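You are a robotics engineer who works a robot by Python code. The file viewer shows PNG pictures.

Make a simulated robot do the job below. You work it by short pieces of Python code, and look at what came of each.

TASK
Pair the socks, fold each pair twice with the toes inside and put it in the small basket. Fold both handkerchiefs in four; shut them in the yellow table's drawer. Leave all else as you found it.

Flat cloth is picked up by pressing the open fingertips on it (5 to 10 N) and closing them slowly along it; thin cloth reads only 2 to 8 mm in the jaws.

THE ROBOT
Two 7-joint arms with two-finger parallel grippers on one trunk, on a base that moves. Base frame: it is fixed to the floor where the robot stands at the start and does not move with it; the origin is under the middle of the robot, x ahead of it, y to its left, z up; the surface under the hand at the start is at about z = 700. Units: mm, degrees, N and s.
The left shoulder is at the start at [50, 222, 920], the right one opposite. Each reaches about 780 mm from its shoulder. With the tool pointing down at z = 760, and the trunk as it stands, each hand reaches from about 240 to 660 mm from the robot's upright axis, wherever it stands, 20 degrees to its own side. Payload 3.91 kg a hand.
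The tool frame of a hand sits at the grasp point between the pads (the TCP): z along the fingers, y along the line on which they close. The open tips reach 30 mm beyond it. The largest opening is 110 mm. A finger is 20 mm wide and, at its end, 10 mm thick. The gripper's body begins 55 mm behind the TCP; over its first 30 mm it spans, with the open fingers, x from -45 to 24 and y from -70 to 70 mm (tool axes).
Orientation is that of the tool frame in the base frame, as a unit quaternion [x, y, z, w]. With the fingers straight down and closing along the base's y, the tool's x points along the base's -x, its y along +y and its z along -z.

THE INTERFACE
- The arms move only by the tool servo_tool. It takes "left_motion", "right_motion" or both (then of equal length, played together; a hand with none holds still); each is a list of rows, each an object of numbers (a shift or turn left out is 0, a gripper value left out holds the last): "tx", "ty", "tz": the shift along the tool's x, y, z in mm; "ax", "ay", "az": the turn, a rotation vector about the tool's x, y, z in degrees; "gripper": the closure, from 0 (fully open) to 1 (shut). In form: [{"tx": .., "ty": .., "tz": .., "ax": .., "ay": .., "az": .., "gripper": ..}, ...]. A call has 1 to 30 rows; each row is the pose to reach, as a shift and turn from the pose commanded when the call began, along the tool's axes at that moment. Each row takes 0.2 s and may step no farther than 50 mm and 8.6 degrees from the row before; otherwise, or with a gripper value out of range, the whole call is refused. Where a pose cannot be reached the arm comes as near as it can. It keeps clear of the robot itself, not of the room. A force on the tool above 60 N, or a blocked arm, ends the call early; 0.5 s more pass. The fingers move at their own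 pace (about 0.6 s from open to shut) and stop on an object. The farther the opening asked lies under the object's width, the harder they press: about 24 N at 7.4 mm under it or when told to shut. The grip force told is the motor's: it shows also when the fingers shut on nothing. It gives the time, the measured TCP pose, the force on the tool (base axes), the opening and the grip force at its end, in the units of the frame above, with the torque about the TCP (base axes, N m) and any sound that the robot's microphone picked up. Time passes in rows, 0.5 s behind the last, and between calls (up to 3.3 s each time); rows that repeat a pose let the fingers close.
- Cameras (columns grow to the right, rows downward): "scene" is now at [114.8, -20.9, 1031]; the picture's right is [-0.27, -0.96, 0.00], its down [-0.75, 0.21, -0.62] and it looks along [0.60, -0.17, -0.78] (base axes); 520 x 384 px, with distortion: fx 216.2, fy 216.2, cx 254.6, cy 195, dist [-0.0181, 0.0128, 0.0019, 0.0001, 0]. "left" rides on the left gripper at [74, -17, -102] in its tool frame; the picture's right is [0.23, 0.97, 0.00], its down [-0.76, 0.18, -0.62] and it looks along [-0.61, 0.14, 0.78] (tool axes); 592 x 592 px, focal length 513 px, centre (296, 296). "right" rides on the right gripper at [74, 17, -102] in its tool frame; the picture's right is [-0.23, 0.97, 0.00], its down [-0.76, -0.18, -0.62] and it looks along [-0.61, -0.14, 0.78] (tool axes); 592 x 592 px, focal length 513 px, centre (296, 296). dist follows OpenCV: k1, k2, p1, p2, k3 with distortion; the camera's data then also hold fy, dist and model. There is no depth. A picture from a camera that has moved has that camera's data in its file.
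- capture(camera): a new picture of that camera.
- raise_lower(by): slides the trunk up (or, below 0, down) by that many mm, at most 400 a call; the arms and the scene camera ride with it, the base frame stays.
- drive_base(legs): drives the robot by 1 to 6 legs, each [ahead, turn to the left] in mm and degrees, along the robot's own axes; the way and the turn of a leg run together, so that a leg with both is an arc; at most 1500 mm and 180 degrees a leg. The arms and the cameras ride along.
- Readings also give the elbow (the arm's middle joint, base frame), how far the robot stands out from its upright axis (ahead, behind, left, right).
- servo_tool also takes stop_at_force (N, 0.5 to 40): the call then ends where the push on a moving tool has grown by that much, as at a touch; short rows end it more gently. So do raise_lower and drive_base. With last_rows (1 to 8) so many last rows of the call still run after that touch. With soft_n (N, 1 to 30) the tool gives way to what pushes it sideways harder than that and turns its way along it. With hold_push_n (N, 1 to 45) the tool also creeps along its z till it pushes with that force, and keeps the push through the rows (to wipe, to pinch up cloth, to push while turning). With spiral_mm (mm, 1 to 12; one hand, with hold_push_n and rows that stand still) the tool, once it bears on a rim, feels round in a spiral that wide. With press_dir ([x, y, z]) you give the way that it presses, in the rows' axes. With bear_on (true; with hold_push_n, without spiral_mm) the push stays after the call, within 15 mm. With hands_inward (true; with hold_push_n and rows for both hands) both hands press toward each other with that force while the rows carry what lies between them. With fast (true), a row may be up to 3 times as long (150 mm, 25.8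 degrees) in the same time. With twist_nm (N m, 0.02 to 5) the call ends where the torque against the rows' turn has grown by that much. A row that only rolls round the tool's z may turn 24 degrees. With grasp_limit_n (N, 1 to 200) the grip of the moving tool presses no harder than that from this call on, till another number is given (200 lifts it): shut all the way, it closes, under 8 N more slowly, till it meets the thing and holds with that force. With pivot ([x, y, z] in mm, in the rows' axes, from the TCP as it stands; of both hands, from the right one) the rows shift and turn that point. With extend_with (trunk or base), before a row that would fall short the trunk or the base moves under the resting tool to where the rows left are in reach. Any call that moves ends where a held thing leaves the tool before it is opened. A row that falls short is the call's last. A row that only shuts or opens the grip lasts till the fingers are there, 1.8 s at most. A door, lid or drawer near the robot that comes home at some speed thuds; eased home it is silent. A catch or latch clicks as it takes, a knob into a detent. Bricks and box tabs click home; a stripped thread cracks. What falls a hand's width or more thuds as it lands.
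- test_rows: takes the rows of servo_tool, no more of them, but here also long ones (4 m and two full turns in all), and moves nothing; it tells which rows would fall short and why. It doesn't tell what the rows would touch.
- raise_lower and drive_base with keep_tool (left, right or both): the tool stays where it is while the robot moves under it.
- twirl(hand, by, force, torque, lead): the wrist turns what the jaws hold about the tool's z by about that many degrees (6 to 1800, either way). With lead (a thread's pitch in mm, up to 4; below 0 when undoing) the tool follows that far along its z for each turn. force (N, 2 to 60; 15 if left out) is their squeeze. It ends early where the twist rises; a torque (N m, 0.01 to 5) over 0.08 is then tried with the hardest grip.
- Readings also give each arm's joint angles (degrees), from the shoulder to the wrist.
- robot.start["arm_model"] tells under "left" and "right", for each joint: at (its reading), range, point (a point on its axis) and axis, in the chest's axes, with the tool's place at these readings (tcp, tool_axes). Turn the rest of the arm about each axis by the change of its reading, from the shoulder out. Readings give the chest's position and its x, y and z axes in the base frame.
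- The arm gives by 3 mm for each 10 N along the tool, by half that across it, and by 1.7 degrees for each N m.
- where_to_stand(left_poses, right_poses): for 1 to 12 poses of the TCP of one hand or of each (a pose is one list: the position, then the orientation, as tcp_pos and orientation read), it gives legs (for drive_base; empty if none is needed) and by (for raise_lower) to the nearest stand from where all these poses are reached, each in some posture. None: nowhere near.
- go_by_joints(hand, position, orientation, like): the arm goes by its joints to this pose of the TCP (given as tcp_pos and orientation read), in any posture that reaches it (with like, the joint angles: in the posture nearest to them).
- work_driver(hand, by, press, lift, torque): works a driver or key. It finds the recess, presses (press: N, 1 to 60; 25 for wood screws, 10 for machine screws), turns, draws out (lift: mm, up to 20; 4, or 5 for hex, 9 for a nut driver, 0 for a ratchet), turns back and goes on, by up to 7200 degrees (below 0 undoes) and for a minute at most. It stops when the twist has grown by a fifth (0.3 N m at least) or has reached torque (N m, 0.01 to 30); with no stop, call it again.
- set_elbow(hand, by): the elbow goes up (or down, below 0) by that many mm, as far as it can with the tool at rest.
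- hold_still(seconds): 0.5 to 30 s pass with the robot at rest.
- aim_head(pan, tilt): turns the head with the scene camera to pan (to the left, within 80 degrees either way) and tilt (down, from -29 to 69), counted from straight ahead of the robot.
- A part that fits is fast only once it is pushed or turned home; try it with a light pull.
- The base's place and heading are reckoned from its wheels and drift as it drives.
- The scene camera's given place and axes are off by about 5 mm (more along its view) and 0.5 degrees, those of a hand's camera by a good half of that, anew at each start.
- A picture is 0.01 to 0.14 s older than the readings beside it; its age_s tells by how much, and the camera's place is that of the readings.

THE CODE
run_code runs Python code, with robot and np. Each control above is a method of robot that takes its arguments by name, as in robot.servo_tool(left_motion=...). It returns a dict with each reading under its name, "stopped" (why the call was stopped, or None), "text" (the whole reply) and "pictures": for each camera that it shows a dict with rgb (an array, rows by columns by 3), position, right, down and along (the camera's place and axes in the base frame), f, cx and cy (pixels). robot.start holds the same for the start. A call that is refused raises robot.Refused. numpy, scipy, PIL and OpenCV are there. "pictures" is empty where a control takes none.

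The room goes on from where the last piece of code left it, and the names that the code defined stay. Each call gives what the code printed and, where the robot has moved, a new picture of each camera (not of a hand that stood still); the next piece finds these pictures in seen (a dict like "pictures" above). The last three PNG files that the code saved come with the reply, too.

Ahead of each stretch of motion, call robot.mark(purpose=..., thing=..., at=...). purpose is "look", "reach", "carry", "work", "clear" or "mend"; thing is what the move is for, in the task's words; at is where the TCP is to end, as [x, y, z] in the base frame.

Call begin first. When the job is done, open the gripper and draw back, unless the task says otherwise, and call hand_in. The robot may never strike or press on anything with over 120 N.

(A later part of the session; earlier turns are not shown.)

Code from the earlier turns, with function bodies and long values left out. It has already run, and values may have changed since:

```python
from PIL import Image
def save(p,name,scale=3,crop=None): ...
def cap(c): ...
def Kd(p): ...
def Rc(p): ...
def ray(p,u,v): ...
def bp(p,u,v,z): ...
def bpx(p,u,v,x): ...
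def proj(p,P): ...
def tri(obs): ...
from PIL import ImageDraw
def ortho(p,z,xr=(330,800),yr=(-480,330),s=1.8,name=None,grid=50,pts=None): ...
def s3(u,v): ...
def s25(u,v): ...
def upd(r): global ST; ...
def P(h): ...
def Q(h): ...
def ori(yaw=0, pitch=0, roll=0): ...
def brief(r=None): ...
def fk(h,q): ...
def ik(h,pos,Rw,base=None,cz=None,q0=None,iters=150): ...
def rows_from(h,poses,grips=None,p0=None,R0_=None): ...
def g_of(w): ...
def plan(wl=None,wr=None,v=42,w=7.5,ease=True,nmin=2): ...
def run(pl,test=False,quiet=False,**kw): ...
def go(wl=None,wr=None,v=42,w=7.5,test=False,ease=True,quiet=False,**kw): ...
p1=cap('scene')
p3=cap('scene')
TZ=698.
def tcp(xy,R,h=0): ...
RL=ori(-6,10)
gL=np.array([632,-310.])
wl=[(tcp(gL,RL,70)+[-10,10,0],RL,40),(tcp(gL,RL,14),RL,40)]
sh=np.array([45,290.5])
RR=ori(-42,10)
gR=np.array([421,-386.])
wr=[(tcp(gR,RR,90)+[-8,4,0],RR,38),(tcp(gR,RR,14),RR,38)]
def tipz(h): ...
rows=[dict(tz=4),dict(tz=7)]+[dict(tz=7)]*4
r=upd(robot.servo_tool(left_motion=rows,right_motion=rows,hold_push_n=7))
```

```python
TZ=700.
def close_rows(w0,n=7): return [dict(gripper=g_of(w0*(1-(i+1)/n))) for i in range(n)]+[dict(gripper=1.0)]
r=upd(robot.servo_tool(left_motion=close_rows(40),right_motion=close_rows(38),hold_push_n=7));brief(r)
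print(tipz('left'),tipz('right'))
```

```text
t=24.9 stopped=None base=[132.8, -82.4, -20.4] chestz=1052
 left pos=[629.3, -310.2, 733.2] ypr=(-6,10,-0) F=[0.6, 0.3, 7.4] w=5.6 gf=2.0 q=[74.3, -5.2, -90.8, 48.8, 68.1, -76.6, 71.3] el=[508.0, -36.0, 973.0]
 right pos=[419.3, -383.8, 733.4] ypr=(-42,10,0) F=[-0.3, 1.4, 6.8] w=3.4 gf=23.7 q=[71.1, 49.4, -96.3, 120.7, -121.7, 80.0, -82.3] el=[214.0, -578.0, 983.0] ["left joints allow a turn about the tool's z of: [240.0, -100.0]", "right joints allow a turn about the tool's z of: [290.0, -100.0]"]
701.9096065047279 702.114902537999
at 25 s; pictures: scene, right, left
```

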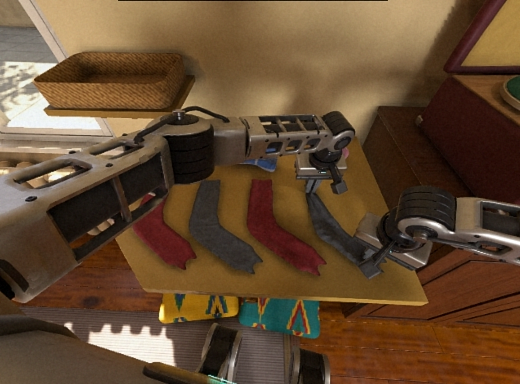

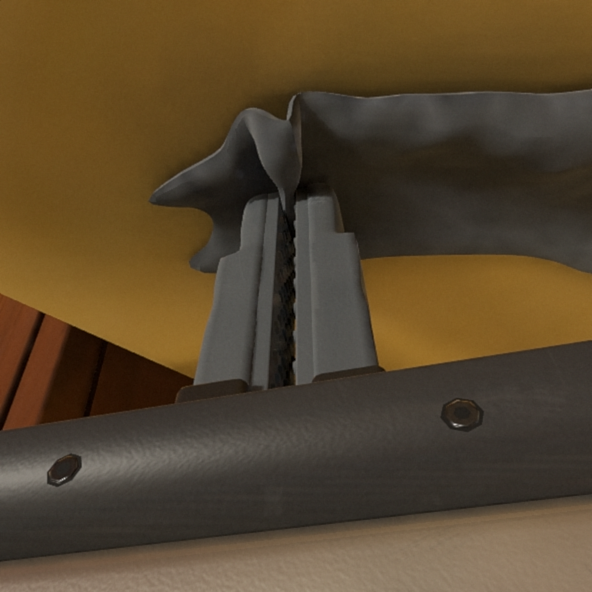

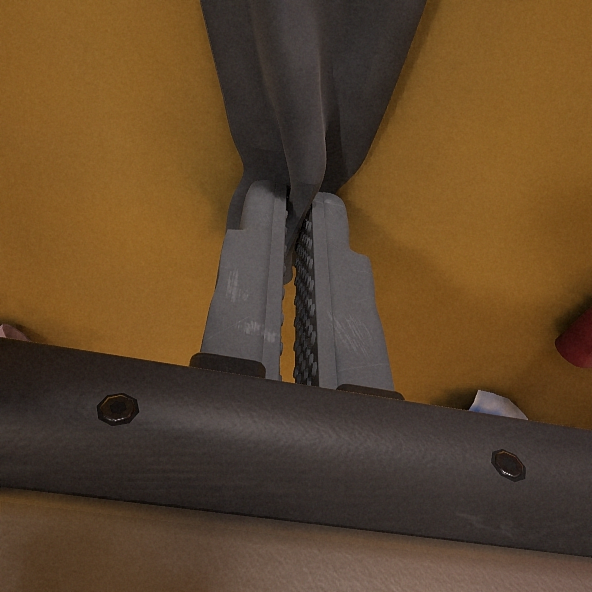

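```python
gL=(P('left')+30*Q('left').apply([0,0,1]))[:2];gR=(P('right')+30*Q('right').apply([0,0,1]))[:2]
df=np.array([.667,.745]);print(gL,gR)
sh=np.array([45,290.5])
tL=gL+sh;tR=gR+sh+17*df
robot.mark(purpose="carry",thing="grey sock onto its mate",at=list(map(float,tcp(tR,RR,6))))
n=np.array([-.3,.954])
wl=[(tcp(gL,RL,25),RL,0),(tcp(gL+.1*sh,RL,100),RL,0),(tcp(tL+n*10,RL,115),RL,0)]
wr=[(tcp(gR+5*df,RR,25),RR,0),(tcp(gR+.1*sh+17*df,RR,100),RR,0),(tcp(tR+n*10,RR,115),RR,0)]
go(wl,wr,v=30)
save(cap('scene'),'a.png',3)
```

```text
[ 634.5237674  -310.96214915] [ 423.20679381 -387.28854708]
t=28.3 stopped=None base=[132.8, -82.4, -20.4] chestz=1053
 left pos=[669.8, -10.6, 843.8] ypr=(-6,10,0) F=[0.7, 0.4, -0.3] w=3.5 gf=24.1 q=[80.6, 53.7, -81.9, 103.0, 75.7, -87.5, 63.5] el=[516.0, 254.0, 1024.0]
 right pos=[471.7, -71.4, 842.7] ypr=(-42,10,-0) F=[-0.1, -2.0, 0.4] w=3.4 gf=24.0 q=[82.5, -11.9, -88.6, 93.0, -105.2, 99.2, -54.7] el=[398.0, -333.0, 1016.0] ["left joints allow a turn about the tool's z of: [230.0, -110.0]", "right joints allow a turn about the tool's z of: [230.0, -120.0]"]
at 28 s; pictures: scene, right, left, a.png
```

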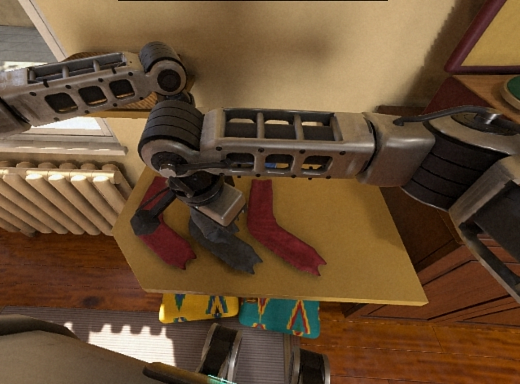

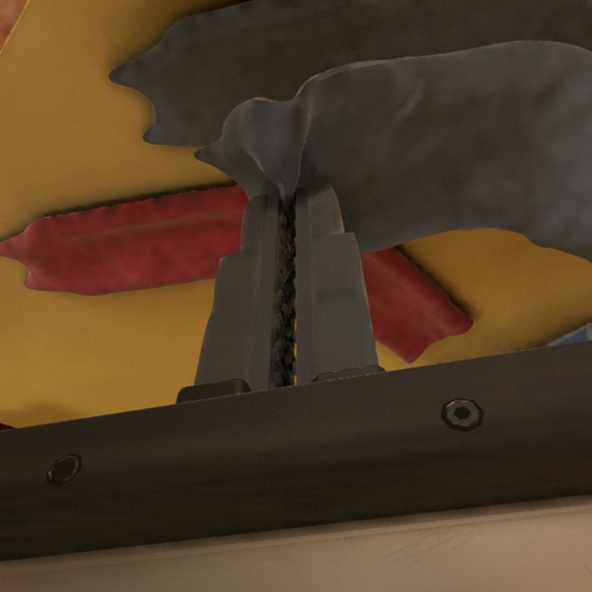

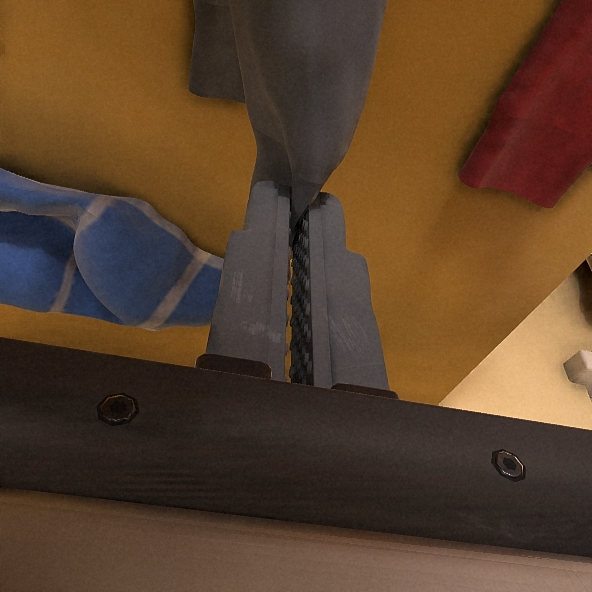

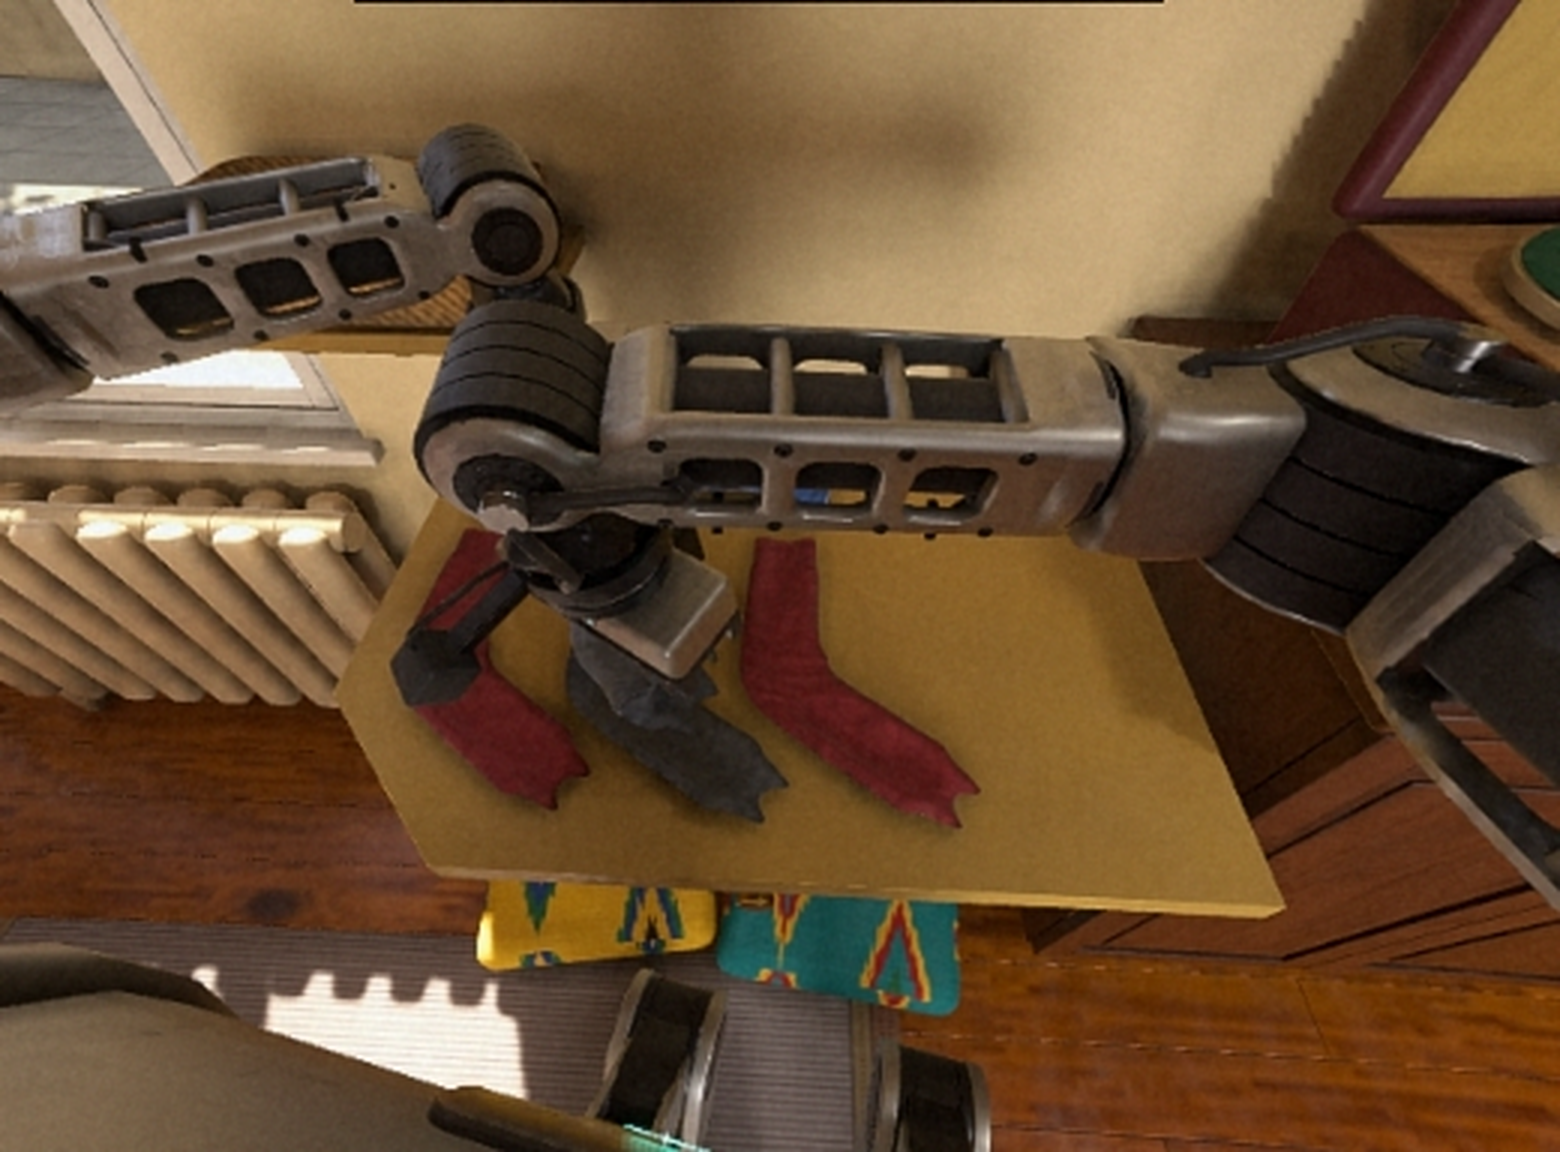

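```python
brief()
pa,pb,pc=cap('scene'),cap('right'),cap('left')
def overlay(p,pts,name,scale=2,crop=None,lines=None):
    im=Image.fromarray(p['rgb']);ox,oy=(crop[0],crop[1]) if crop else (0,0)
    if crop: im=im.crop(crop)
    im=im.resize((int(im.width*scale),int(im.height*scale)),Image.LANCZOS);D=ImageDraw.Draw(im)
    for i,q in enumerate(pts):
        u,v=proj(p,q)[0];u=(u+.5-ox)*scale;v=(v+.5-oy)*scale
        D.ellipse([u-3,v-3,u+3,v+3],outline=(0,255,0));D.text((u+4,v-4),str(i),fill=(0,255,0))
    for L in (lines or []):
        uv=(proj(p,L)+.5-[ox,oy])*scale;D.line([tuple(a) for a in uv],fill=(0,255,255))
    im.save(name)
# outer edge of the mate, and the same edge as the held sock would have it if it hung at several heights
edge=np.array([[460,-50],[500,-5],[525,18],[550,27],[600,20],[660,12]],float)
lines=[np.c_[edge+n*10,np.full(len(edge),z)] for z in(702,760,815)]
overlay(pb,[],'a.png',1.6,lines=lines);overlay(pc,[],'b.png',1.6,lines=lines);overlay(pa,[],'c.png',7,crop=(150,160,290,300),lines=lines)
```

```text
t=28.3 stopped=None base=[132.8, -82.4, -20.4] chestz=1053
 left pos=[669.8, -10.6, 843.8] ypr=(-6,10,0) F=[0.7, 0.4, -0.3] w=3.5 gf=24.1 q=[80.6, 53.7, -81.9, 103.0, 75.7, -87.5, 63.5] el=[516.0, 254.0, 1024.0]
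 right pos=[471.7, -71.4, 842.7] ypr=(-42,10,-0) F=[-0.1, -2.0, 0.4] w=3.4 gf=24.0 q=[82.5, -11.9, -88.6, 93.0, -105.2, 99.2, -54.7] el=[398.0, -333.0, 1016.0] ["left joints allow a turn about the tool's z of: [230.0, -110.0]", "right joints allow a turn about the tool's z of: [230.0, -120.0]"]
at 28 s; pictures: a.png, b.png, c.png
```

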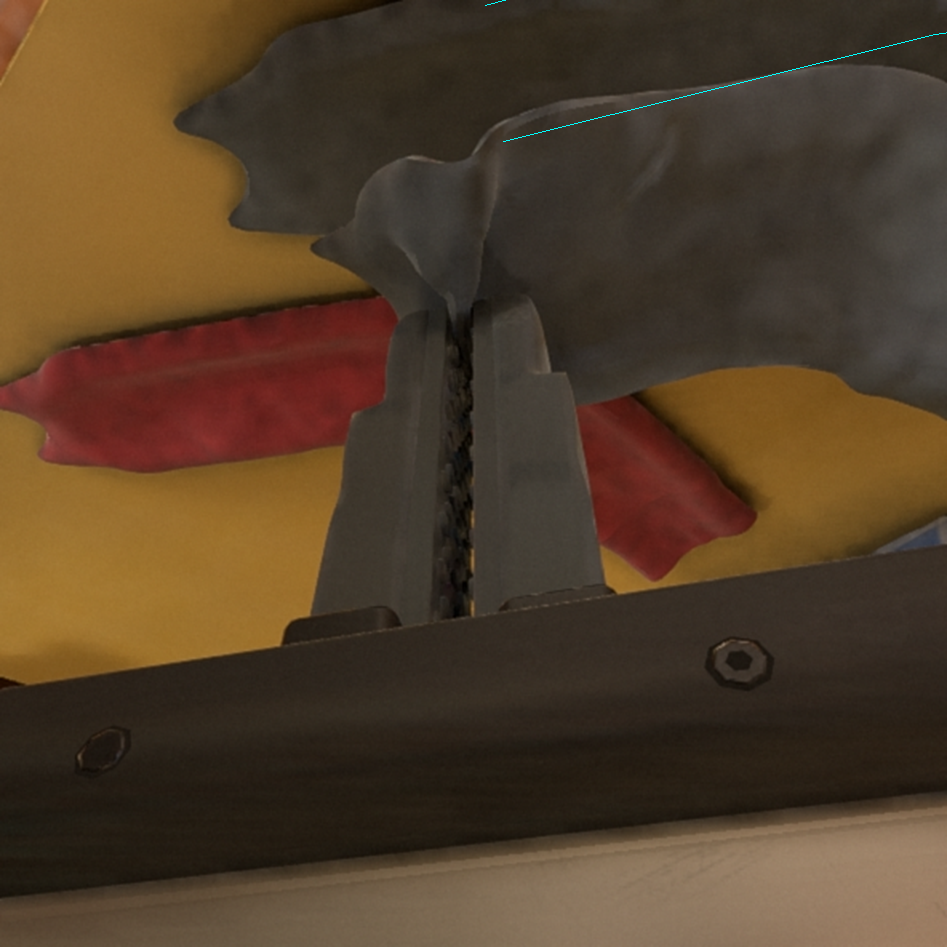

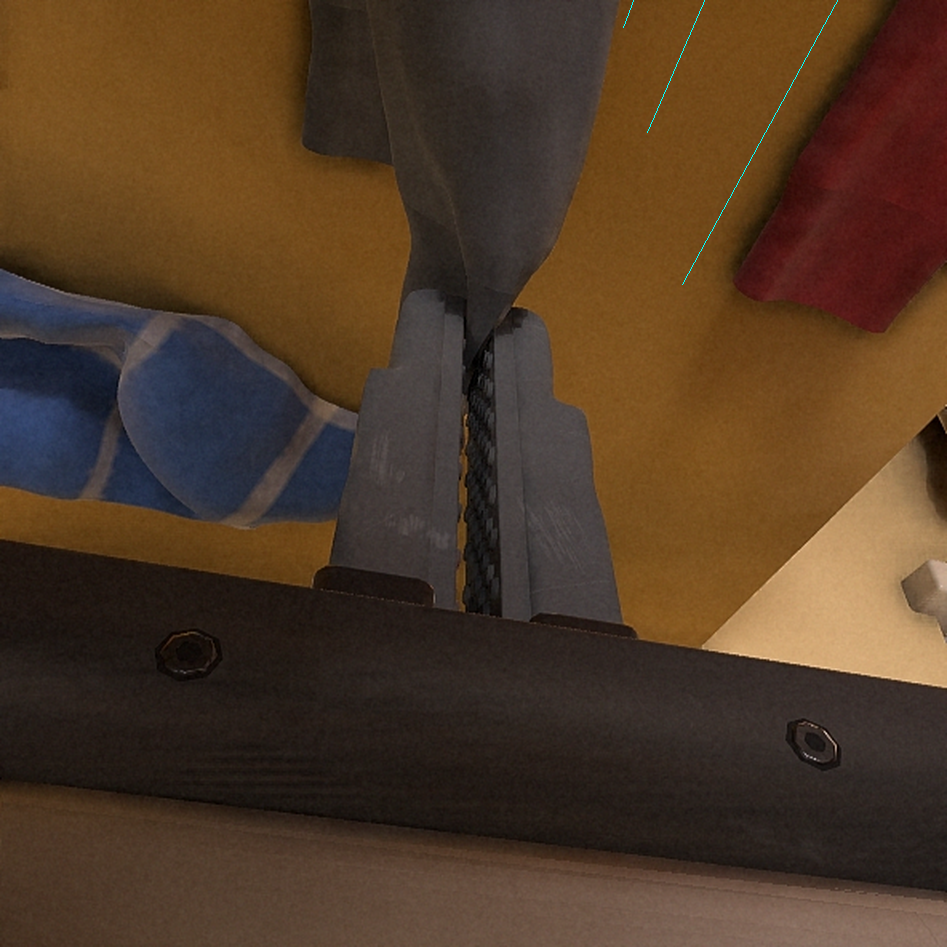

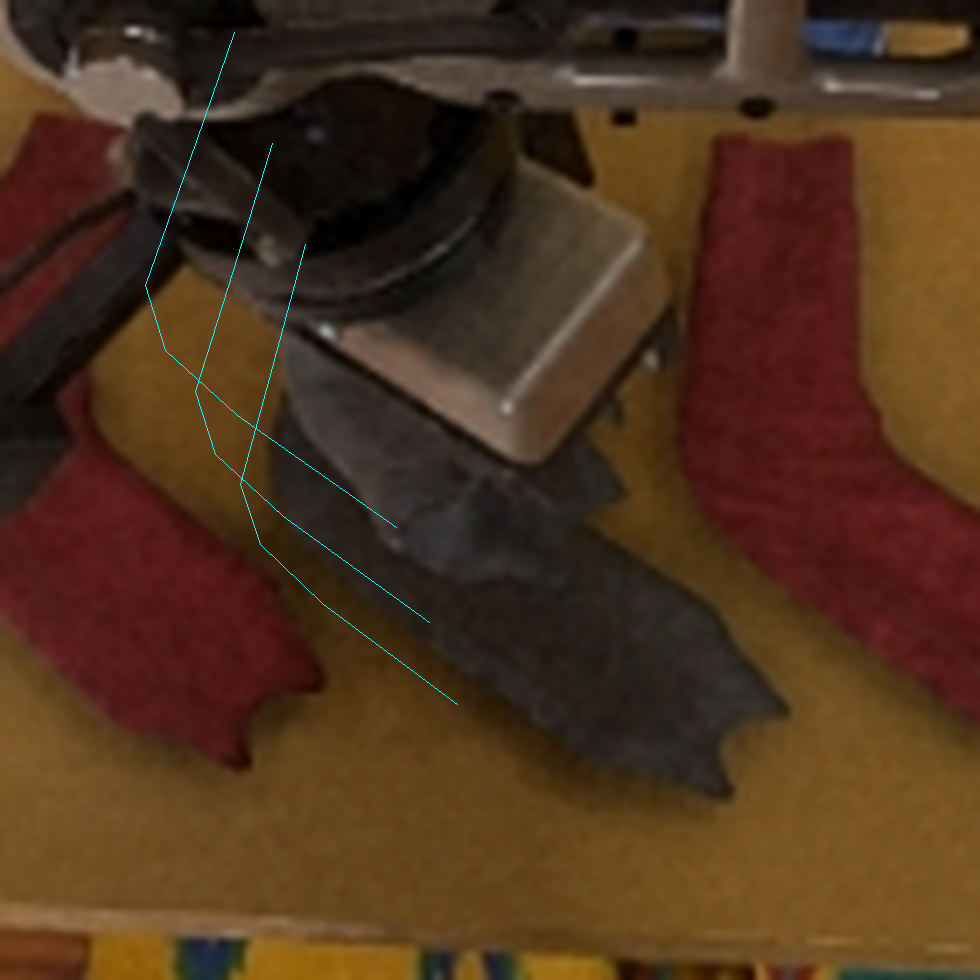

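```python
print(tri([(pb,565,43),(pa,190.5,212.5)]),tri([(pb,590,52),(pa,190.2,209)]))
def two(off,h,wd=0): return (tcp(tL+n*off,RL,h),RL,wd),(tcp(tR+n*off,RR,h),RR,wd)
W=[two(24,70),two(20,45),two(8,24),two(0,9)]
go([a for a,b in W],[b for a,b in W],v=20)
ortho(seen['right'] if False else cap('right'),705,xr=(400,600),yr=(-170,50),s=4,name='a.png',grid=20)
ortho(cap('left'),705,xr=(560,740),yr=(-120,80),s=4,name='b.png',grid=20)
save(cap('scene'),'c.png',7,crop=(150,140,290,300))
```

```text
(array([519.59166674,  -1.86348583, 793.55321119]), [array([12.2, 17.9]), array([-0.2,  2.8])]) (array([534.14153765,   1.12116368, 785.72783944]), [array([14.1, 16.7]), array([0., 3.])])
t=30.2 stopped=None base=[132.8, -82.4, -20.4] chestz=1052
 left pos=[674.5, -19.7, 740.6] ypr=(-6,10,0) F=[1.0, 2.0, -0.4] w=3.5 gf=23.8 q=[71.4, 49.4, -88.0, 96.1, 67.3, -75.1, 64.4] el=[518.0, 237.0, 986.0]
 right pos=[476.2, -80.8, 740.3] ypr=(-42,10,-0) F=[-2.0, 0.1, 0.5] w=3.4 gf=24.0 q=[74.3, -10.5, -100.2, 88.6, -113.7, 88.2, -56.2] el=[389.0, -337.0, 970.0] ["left joints allow a turn about the tool's z of: [240.0, -110.0]", "right joints allow a turn about the tool's z of: [260.0, -120.0]"]
at 30 s; pictures: scene, right, left, a.png, b.png, c.png
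```

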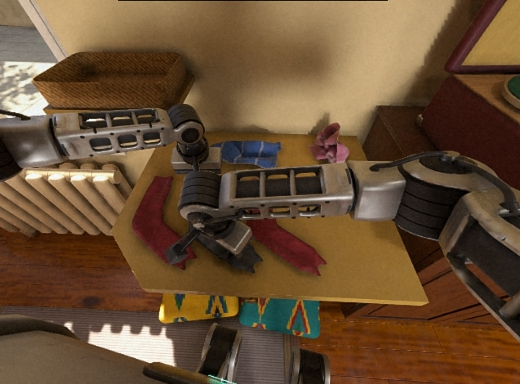

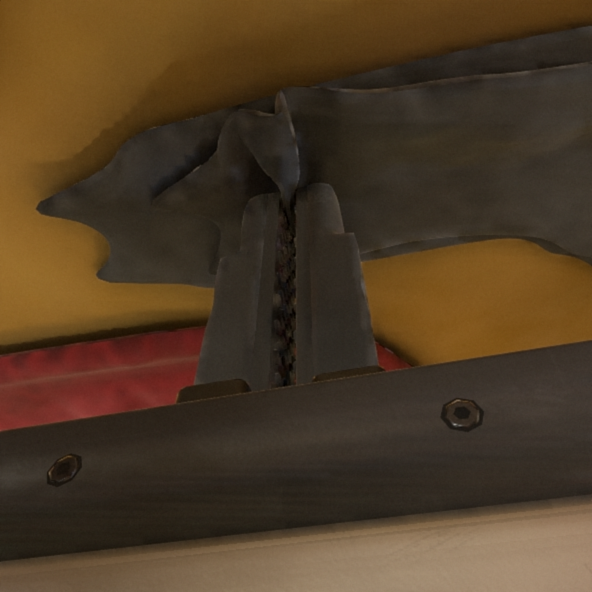

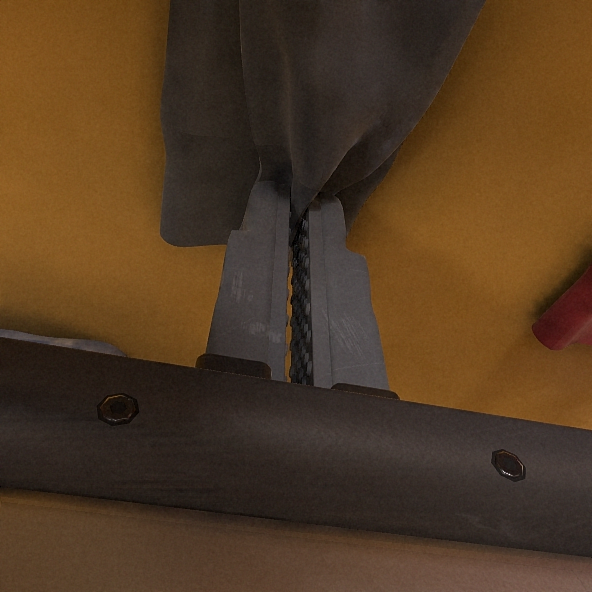

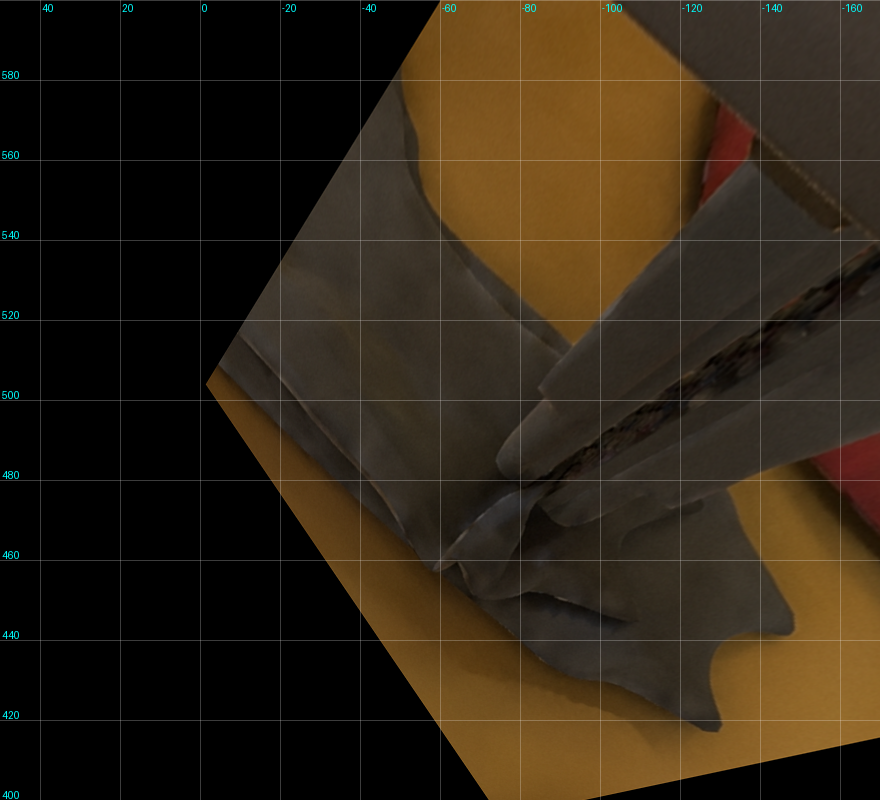

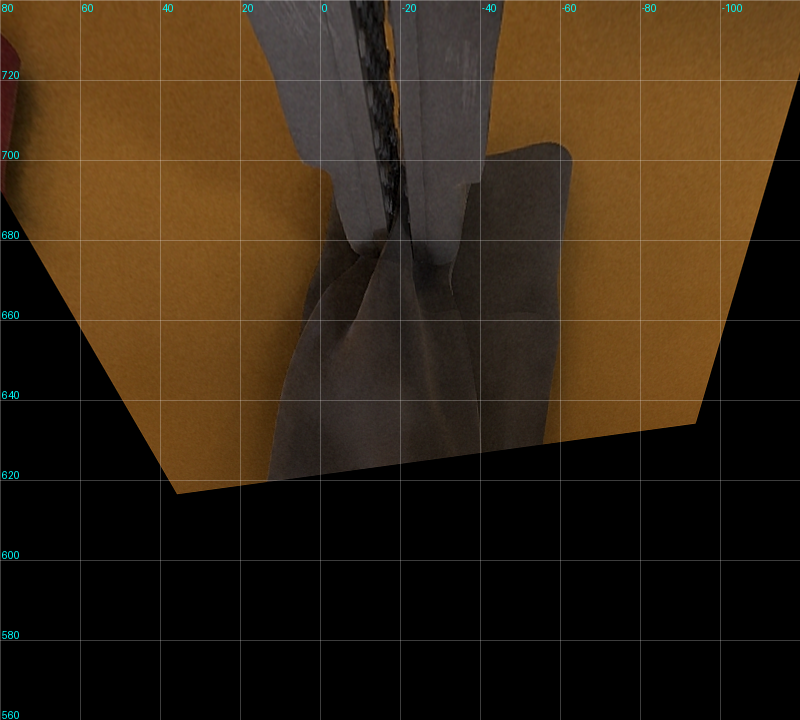

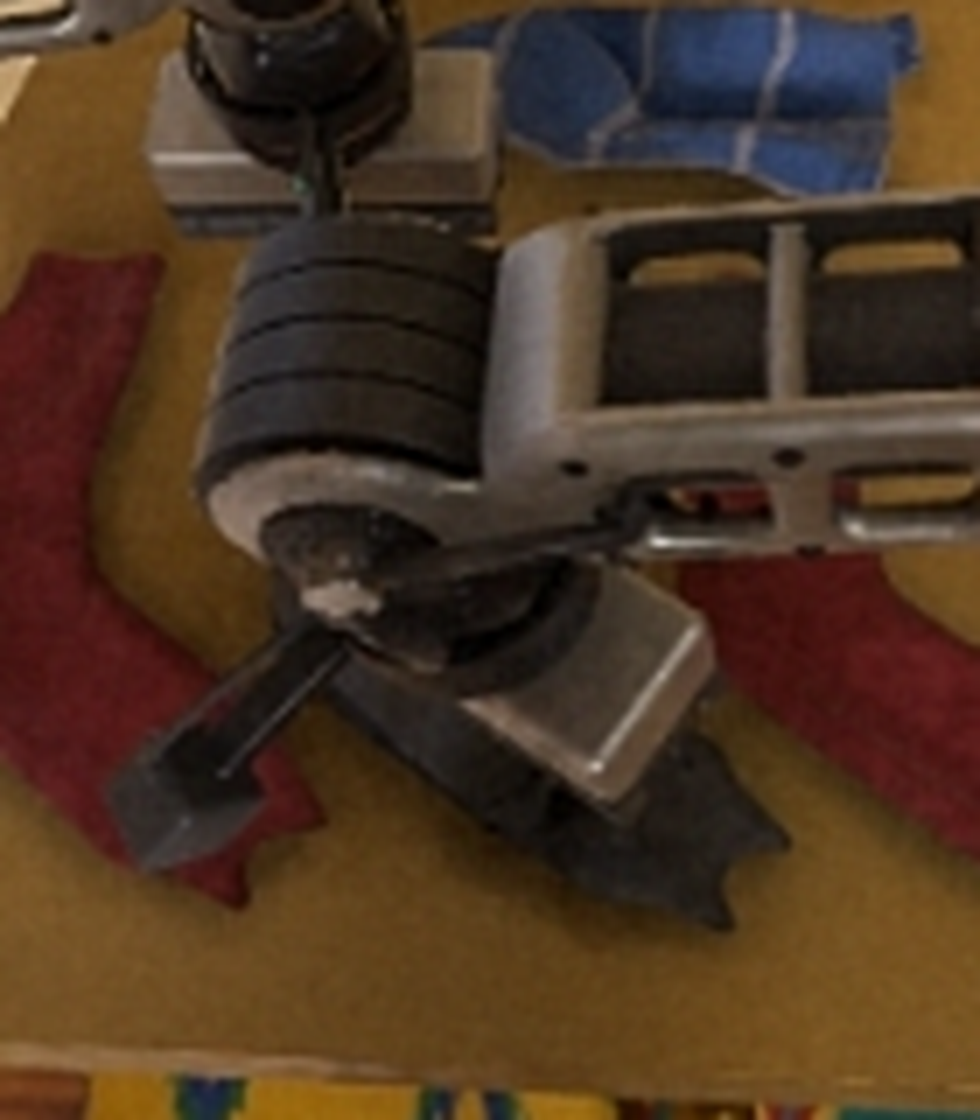

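```python
tL2=tL+[0,-8]
robot.mark(purpose="clear",thing="grey sock",at=list(map(float,tcp(tR-17*df,RR,60))))
pl={'left':([],[]),'right':([],[])}
def add(pl,h,p,R,w): pl[h][0].append((np.array(p,float),R));pl[h][1].append(None if w is None else (1.0 if w<=0 else g_of(w)))
add(pl,'left',tcp(tL2,RL,5),RL,0);add(pl,'right',tcp(tR,RR,5),RR,0)
add(pl,'left',tcp(tL2,RL,3.5),RL,0);add(pl,'right',tcp(tR,RR,3.5),RR,0)
for k in range(1,7):
    wv=3.5+k*6.3
    add(pl,'left',tcp(tL2,RL,3.5+.1*k),RL,wv);add(pl,'right',tcp(tR-df*(wv-3.5)/2*(k-.5)/k,RR,3.5+.1*k),RR,wv)
add(pl,'left',tcp(tL2,RL,5),RL,42);add(pl,'right',tcp(tR-df*19,RR,5),RR,42)
add(pl,'left',tcp(tL2,RL,18),RL,42);add(pl,'right',tcp(tR-df*19,RR,18),RR,42)
add(pl,'left',tcp(tL2+[-8,5],RL,45),RL,42);add(pl,'right',tcp(tR-df*19,RR,45),RR,42)
add(pl,'left',tcp(tL2+[-20,15],RL,65),RL,42);add(pl,'right',tcp(tR-df*19+[0,5],RR,65),RR,42)
run(pl)
ortho(cap('right'),705,xr=(400,600),yr=(-170,50),s=4,name='a.png',grid=20)
ortho(cap('left'),705,xr=(560,780),yr=(-120,160),s=4,name='b.png',grid=20)
```

```text
t=33.1 stopped=None base=[132.8, -82.4, -20.4] chestz=1052
 left pos=[654.1, -12.3, 797.0] ypr=(-6,10,-0) F=[0.9, -0.9, -0.7] w=41.3 gf=0.1 q=[77.1, 54.4, -86.5, 105.6, 71.6, -81.0, 66.5] el=[512.0, 258.0, 1011.0]
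 right pos=[462.6, -89.7, 796.6] ypr=(-42,10,0) F=[0.2, -2.1, -0.8] w=40.8 gf=0.3 q=[78.9, -7.8, -94.2, 97.1, -109.4, 94.4, -53.7] el=[393.0, -354.0, 994.0] ["left joints allow a turn about the tool's z of: [240.0, -110.0]", "right joints allow a turn about the tool's z of: [230.0, -120.0]"]
at 33 s; pictures: scene, right, left, a.png, b.png
```

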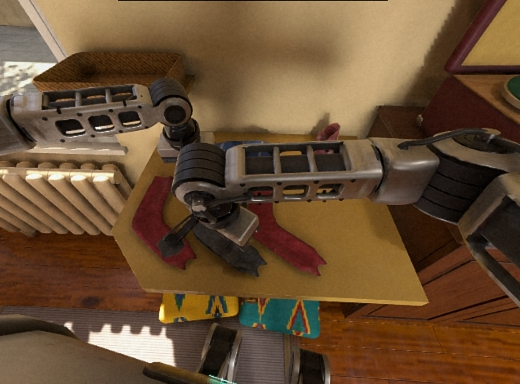

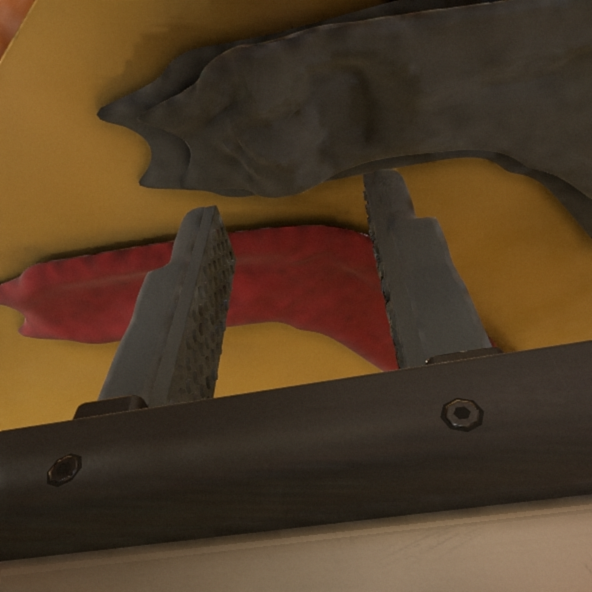

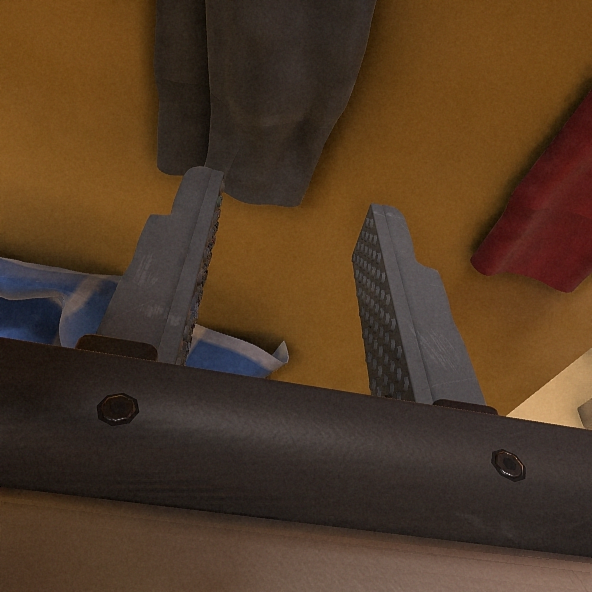

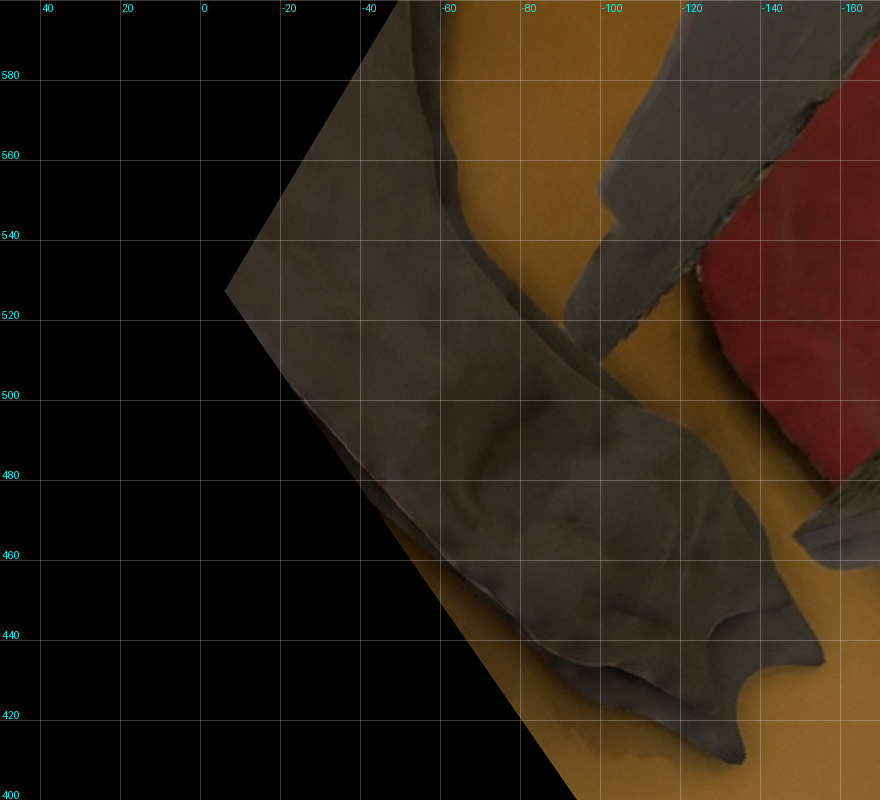

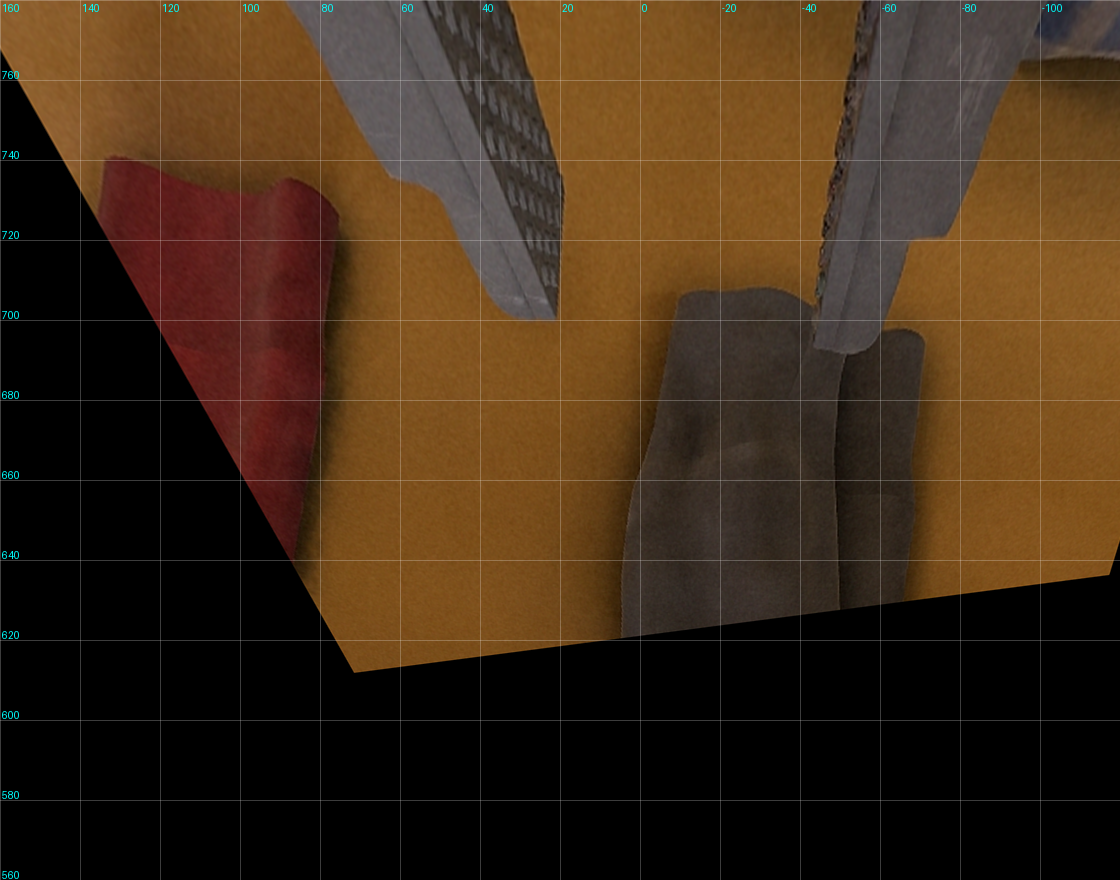

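```python
ortho(pb,703,xr=(380,760),yr=(-330,-80),s=3,name='c.png',grid=20)
RL=ori(-8,18);RR=ori(-44,6)
gL=np.array([700,109.]);gR=np.array([493,47.]);df=np.array([.695,.719])
wl=[(tcp(gL+[-12,-25],RL,55),RL,36),(tcp(gL,RL,12),RL,36)]
wr=[(tcp(gR+[-5,-25],RR,55),RR,34),(tcp(gR,RR,12),RR,34)]
print(ik('left',wl[1][0],RL),ik('right',wr[1][0],RR))
r=go(wl,wr,test=True)
```

```text
(array([ 69.,  71., -89., 103.,  64., -61.,  52.]), 0.0, 0.0, array([ 455.,  328., 1011.])) (array([  63.,  -20.,  -92.,   60., -121.,   93.,  -63.]), 130.8, 13.1, array([ 372., -280.,  929.]))
6 rows: right hand would fall short: row 3, 4, 5, 6 (row 3: joint 2 at its end (1 is at the shoulder); short by 6.0 mm and 0.0 degrees; no clear posture reaches the last pose from here; it does with the tool turned by [30.0, 1.0, 2.0] degrees about the base axes; with extend_with the robot looks for a place from which the rows are in reach)
at 33 s; pictures: scene, c.png
```

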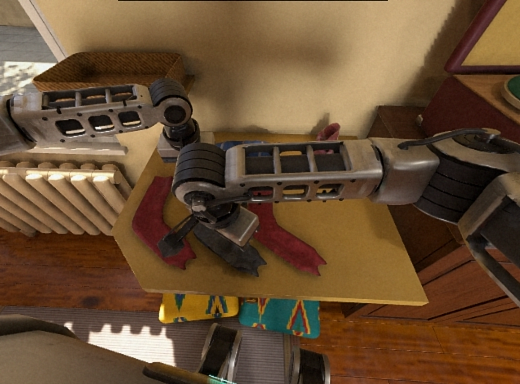

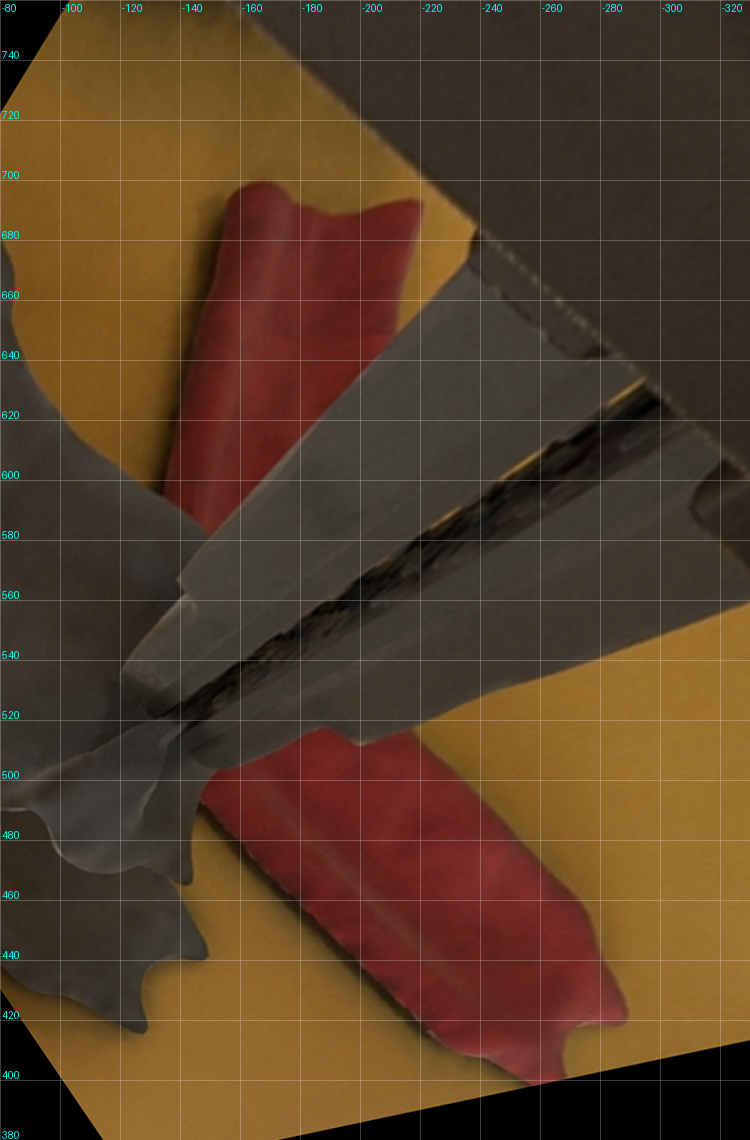

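```python
tL=np.array([661,-183.]);tR=gR+[-46,-288]
for hd in(-6,-2,2,6):
    b=[133,-82,hd]
    for RRt in(ori(-44,0),ori(-44,-8)):
        print(hd,ik('right',tcp(gR,RRt),RRt,base=b)[:3],ik('right',tcp(gR,RRt,100),RRt,base=b)[:3],ik('right',tcp(tR,RRt),RRt,base=b)[:3])
    print('   L',ik('left',tcp(gL,RL),RL,base=b)[:3],ik('left',tcp(tL,RL),RL,base=b)[:3])
```

```text
-6 (array([  69.,  -16.,  -94.,   69., -109.,   85.,  -55.]), 0.0, 0.0) (array([  79.,  -16.,  -85.,   75., -102.,   95.,  -52.]), 0.0, 0.0) (array([  72.,   41.,  -98.,  121., -112.,   80.,  -59.]), 0.0, 0.0)
-6 (array([  68.,  -13.,  -90.,   69., -105.,   83.,  -60.]), 0.1, 0.0) (array([ 77., -13., -82.,  75., -98.,  92., -56.]), 0.0, 0.0) (array([  70.,   44.,  -94.,  117., -104.,   78.,  -68.]), 0.0, 0.0)
   L (array([ 71.,  47., -89.,  88.,  65., -63.,  45.]), 0.0, 0.0) (array([ 73.,   1., -92.,  66.,  59., -73.,  68.]), 0.0, 0.0)
-2 (array([  70.,  -12.,  -93.,   74., -109.,   85.,  -51.]), 0.0, 0.0) (array([  79.,  -11.,  -85.,   79., -102.,   95.,  -48.]), 0.0, 0.0) (array([  71.,   46.,  -98.,  124., -113.,   80.,  -57.]), 0.0, 0.0)
-2 (array([  68.,   -8.,  -90.,   74., -105.,   82.,  -56.]), 0.1, 0.0) (array([ 77.,  -8., -82.,  79., -98.,  92., -52.]), 0.0, 0.0) (array([  69.,   49.,  -94.,  121., -105.,   77.,  -66.]), 0.1, 0.0)
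   L (array([ 72.,  40., -89.,  83.,  65., -64.,  42.]), 0.0, 0.0) (array([ 73.,  -5., -92.,  59.,  59., -72.,  64.]), 0.0, 0.0)
2 (array([  70.,   -7.,  -93.,   78., -110.,   85.,  -48.]), 0.1, 0.0) (array([  79.,   -6.,  -84.,   84., -102.,   95.,  -45.]), 0.0, 0.0) (array([  71.,   51.,  -99.,  128., -114.,   79.,  -55.]), 0.0, 0.0)
2 (array([  68.,   -3.,  -89.,   78., -106.,   82.,  -53.]), 0.0, 0.0) (array([ 77.,  -3., -81.,  84., -98.,  92., -49.]), 0.0, 0.0) (array([  68.,   55.,  -94.,  124., -106.,   75.,  -64.]), 0.0, 0.0)
   L (array([ 73.,  34., -89.,  79.,  66., -64.,  40.]), 0.1, 0.0) (array([ 73., -12., -93.,  53.,  60., -71.,  60.]), 0.0, 0.0)
6 (array([  70.,   -2.,  -92.,   82., -110.,   86.,  -45.]), 0.0, 0.0) (array([  79.,   -1.,  -84.,   88., -102.,   96.,  -42.]), 0.0, 0.0) (array([  70.,   57., -100.,  131., -116.,   78.,  -52.]), 0.1, 0.0)
6 (array([  68.,    2.,  -89.,   82., -106.,   82.,  -50.]), 0.0, 0.0) (array([ 76.,   2., -81.,  88., -98.,  92., -46.]), 0.2, 0.0) (array([  68.,   60.,  -95.,  127., -107.,   74.,  -62.]), 0.0, 0.0)
   L (array([ 73.,  27., -90.,  73.,  67., -64.,  37.]), 0.0, 0.0) (array([ 72., -18., -93.,  45.,  61., -69.,  55.]), 0.0, 0.0)
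at 33 s; pictures: none, as the robot has not moved
```

```python
robot.mark(purpose="reach",thing="red sock",at=list(map(float,tcp(gR,RR,4))))
upd(robot.drive_base(legs=[[0,16]]));brief()
RR=ori(-44,0);RL=ori(-8,18)
wl=[(tcp(gL+[-8,0],RL,40),RL,36),(tcp(gL,RL,16),RL,36)]
wr=[(tcp(gR+[-3,-3],RR,40),RR,34),(tcp(gR,RR,16),RR,34)]
go(wl,wr)
ortho(cap('right'),703,xr=(400,600),yr=(-60,160),s=4,name='a.png',grid=20)
ortho(cap('left'),703,xr=(600,780),yr=(20,200),s=4,name='b.png',grid=20)
```

```text
t=34.6 stopped=None base=[131.4, -85.4, -4.0] chestz=1052
 left pos=[612.3, 132.2, 796.2] ypr=(10,10,-0) F=[0.6, 0.7, -1.1] w=41.3 gf=0.0 q=[77.0, 54.3, -86.5, 105.5, 71.6, -81.0, 66.5] el=[400.0, 351.0, 1010.0]
 right pos=[450.8, 3.9, 796.3] ypr=(-25,10,0) F=[0.2, -2.1, -0.6] w=40.8 gf=0.0 q=[78.8, -7.7, -94.3, 97.1, -109.4, 94.4, -53.7] el=[459.0, -269.0, 994.0] 
t=36.1 stopped=None base=[131.4, -85.4, -4.0] chestz=1052
 left pos=[690.6, 110.3, 748.0] ypr=(-8,18,0) F=[0.1, 1.5, 0.0] w=36.2 gf=0.1 q=[72.3, 44.4, -87.2, 87.2, 65.4, -66.5, 43.3] el=[428.0, 313.0, 984.0]
 right pos=[493.3, 46.9, 745.5] ypr=(-44,-0,0) F=[-1.9, 0.2, 0.5] w=33.8 gf=0.1 q=[71.3, -14.0, -92.9, 72.6, -107.8, 86.3, -52.3] el=[443.0, -236.0, 960.0] ["left joints allow a turn about the tool's z of: [220.0, -160.0]", "right joints allow a turn about the tool's z of: [240.0, -120.0]"]
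at 36 s; pictures: scene, right, left, a.png, b.png
```

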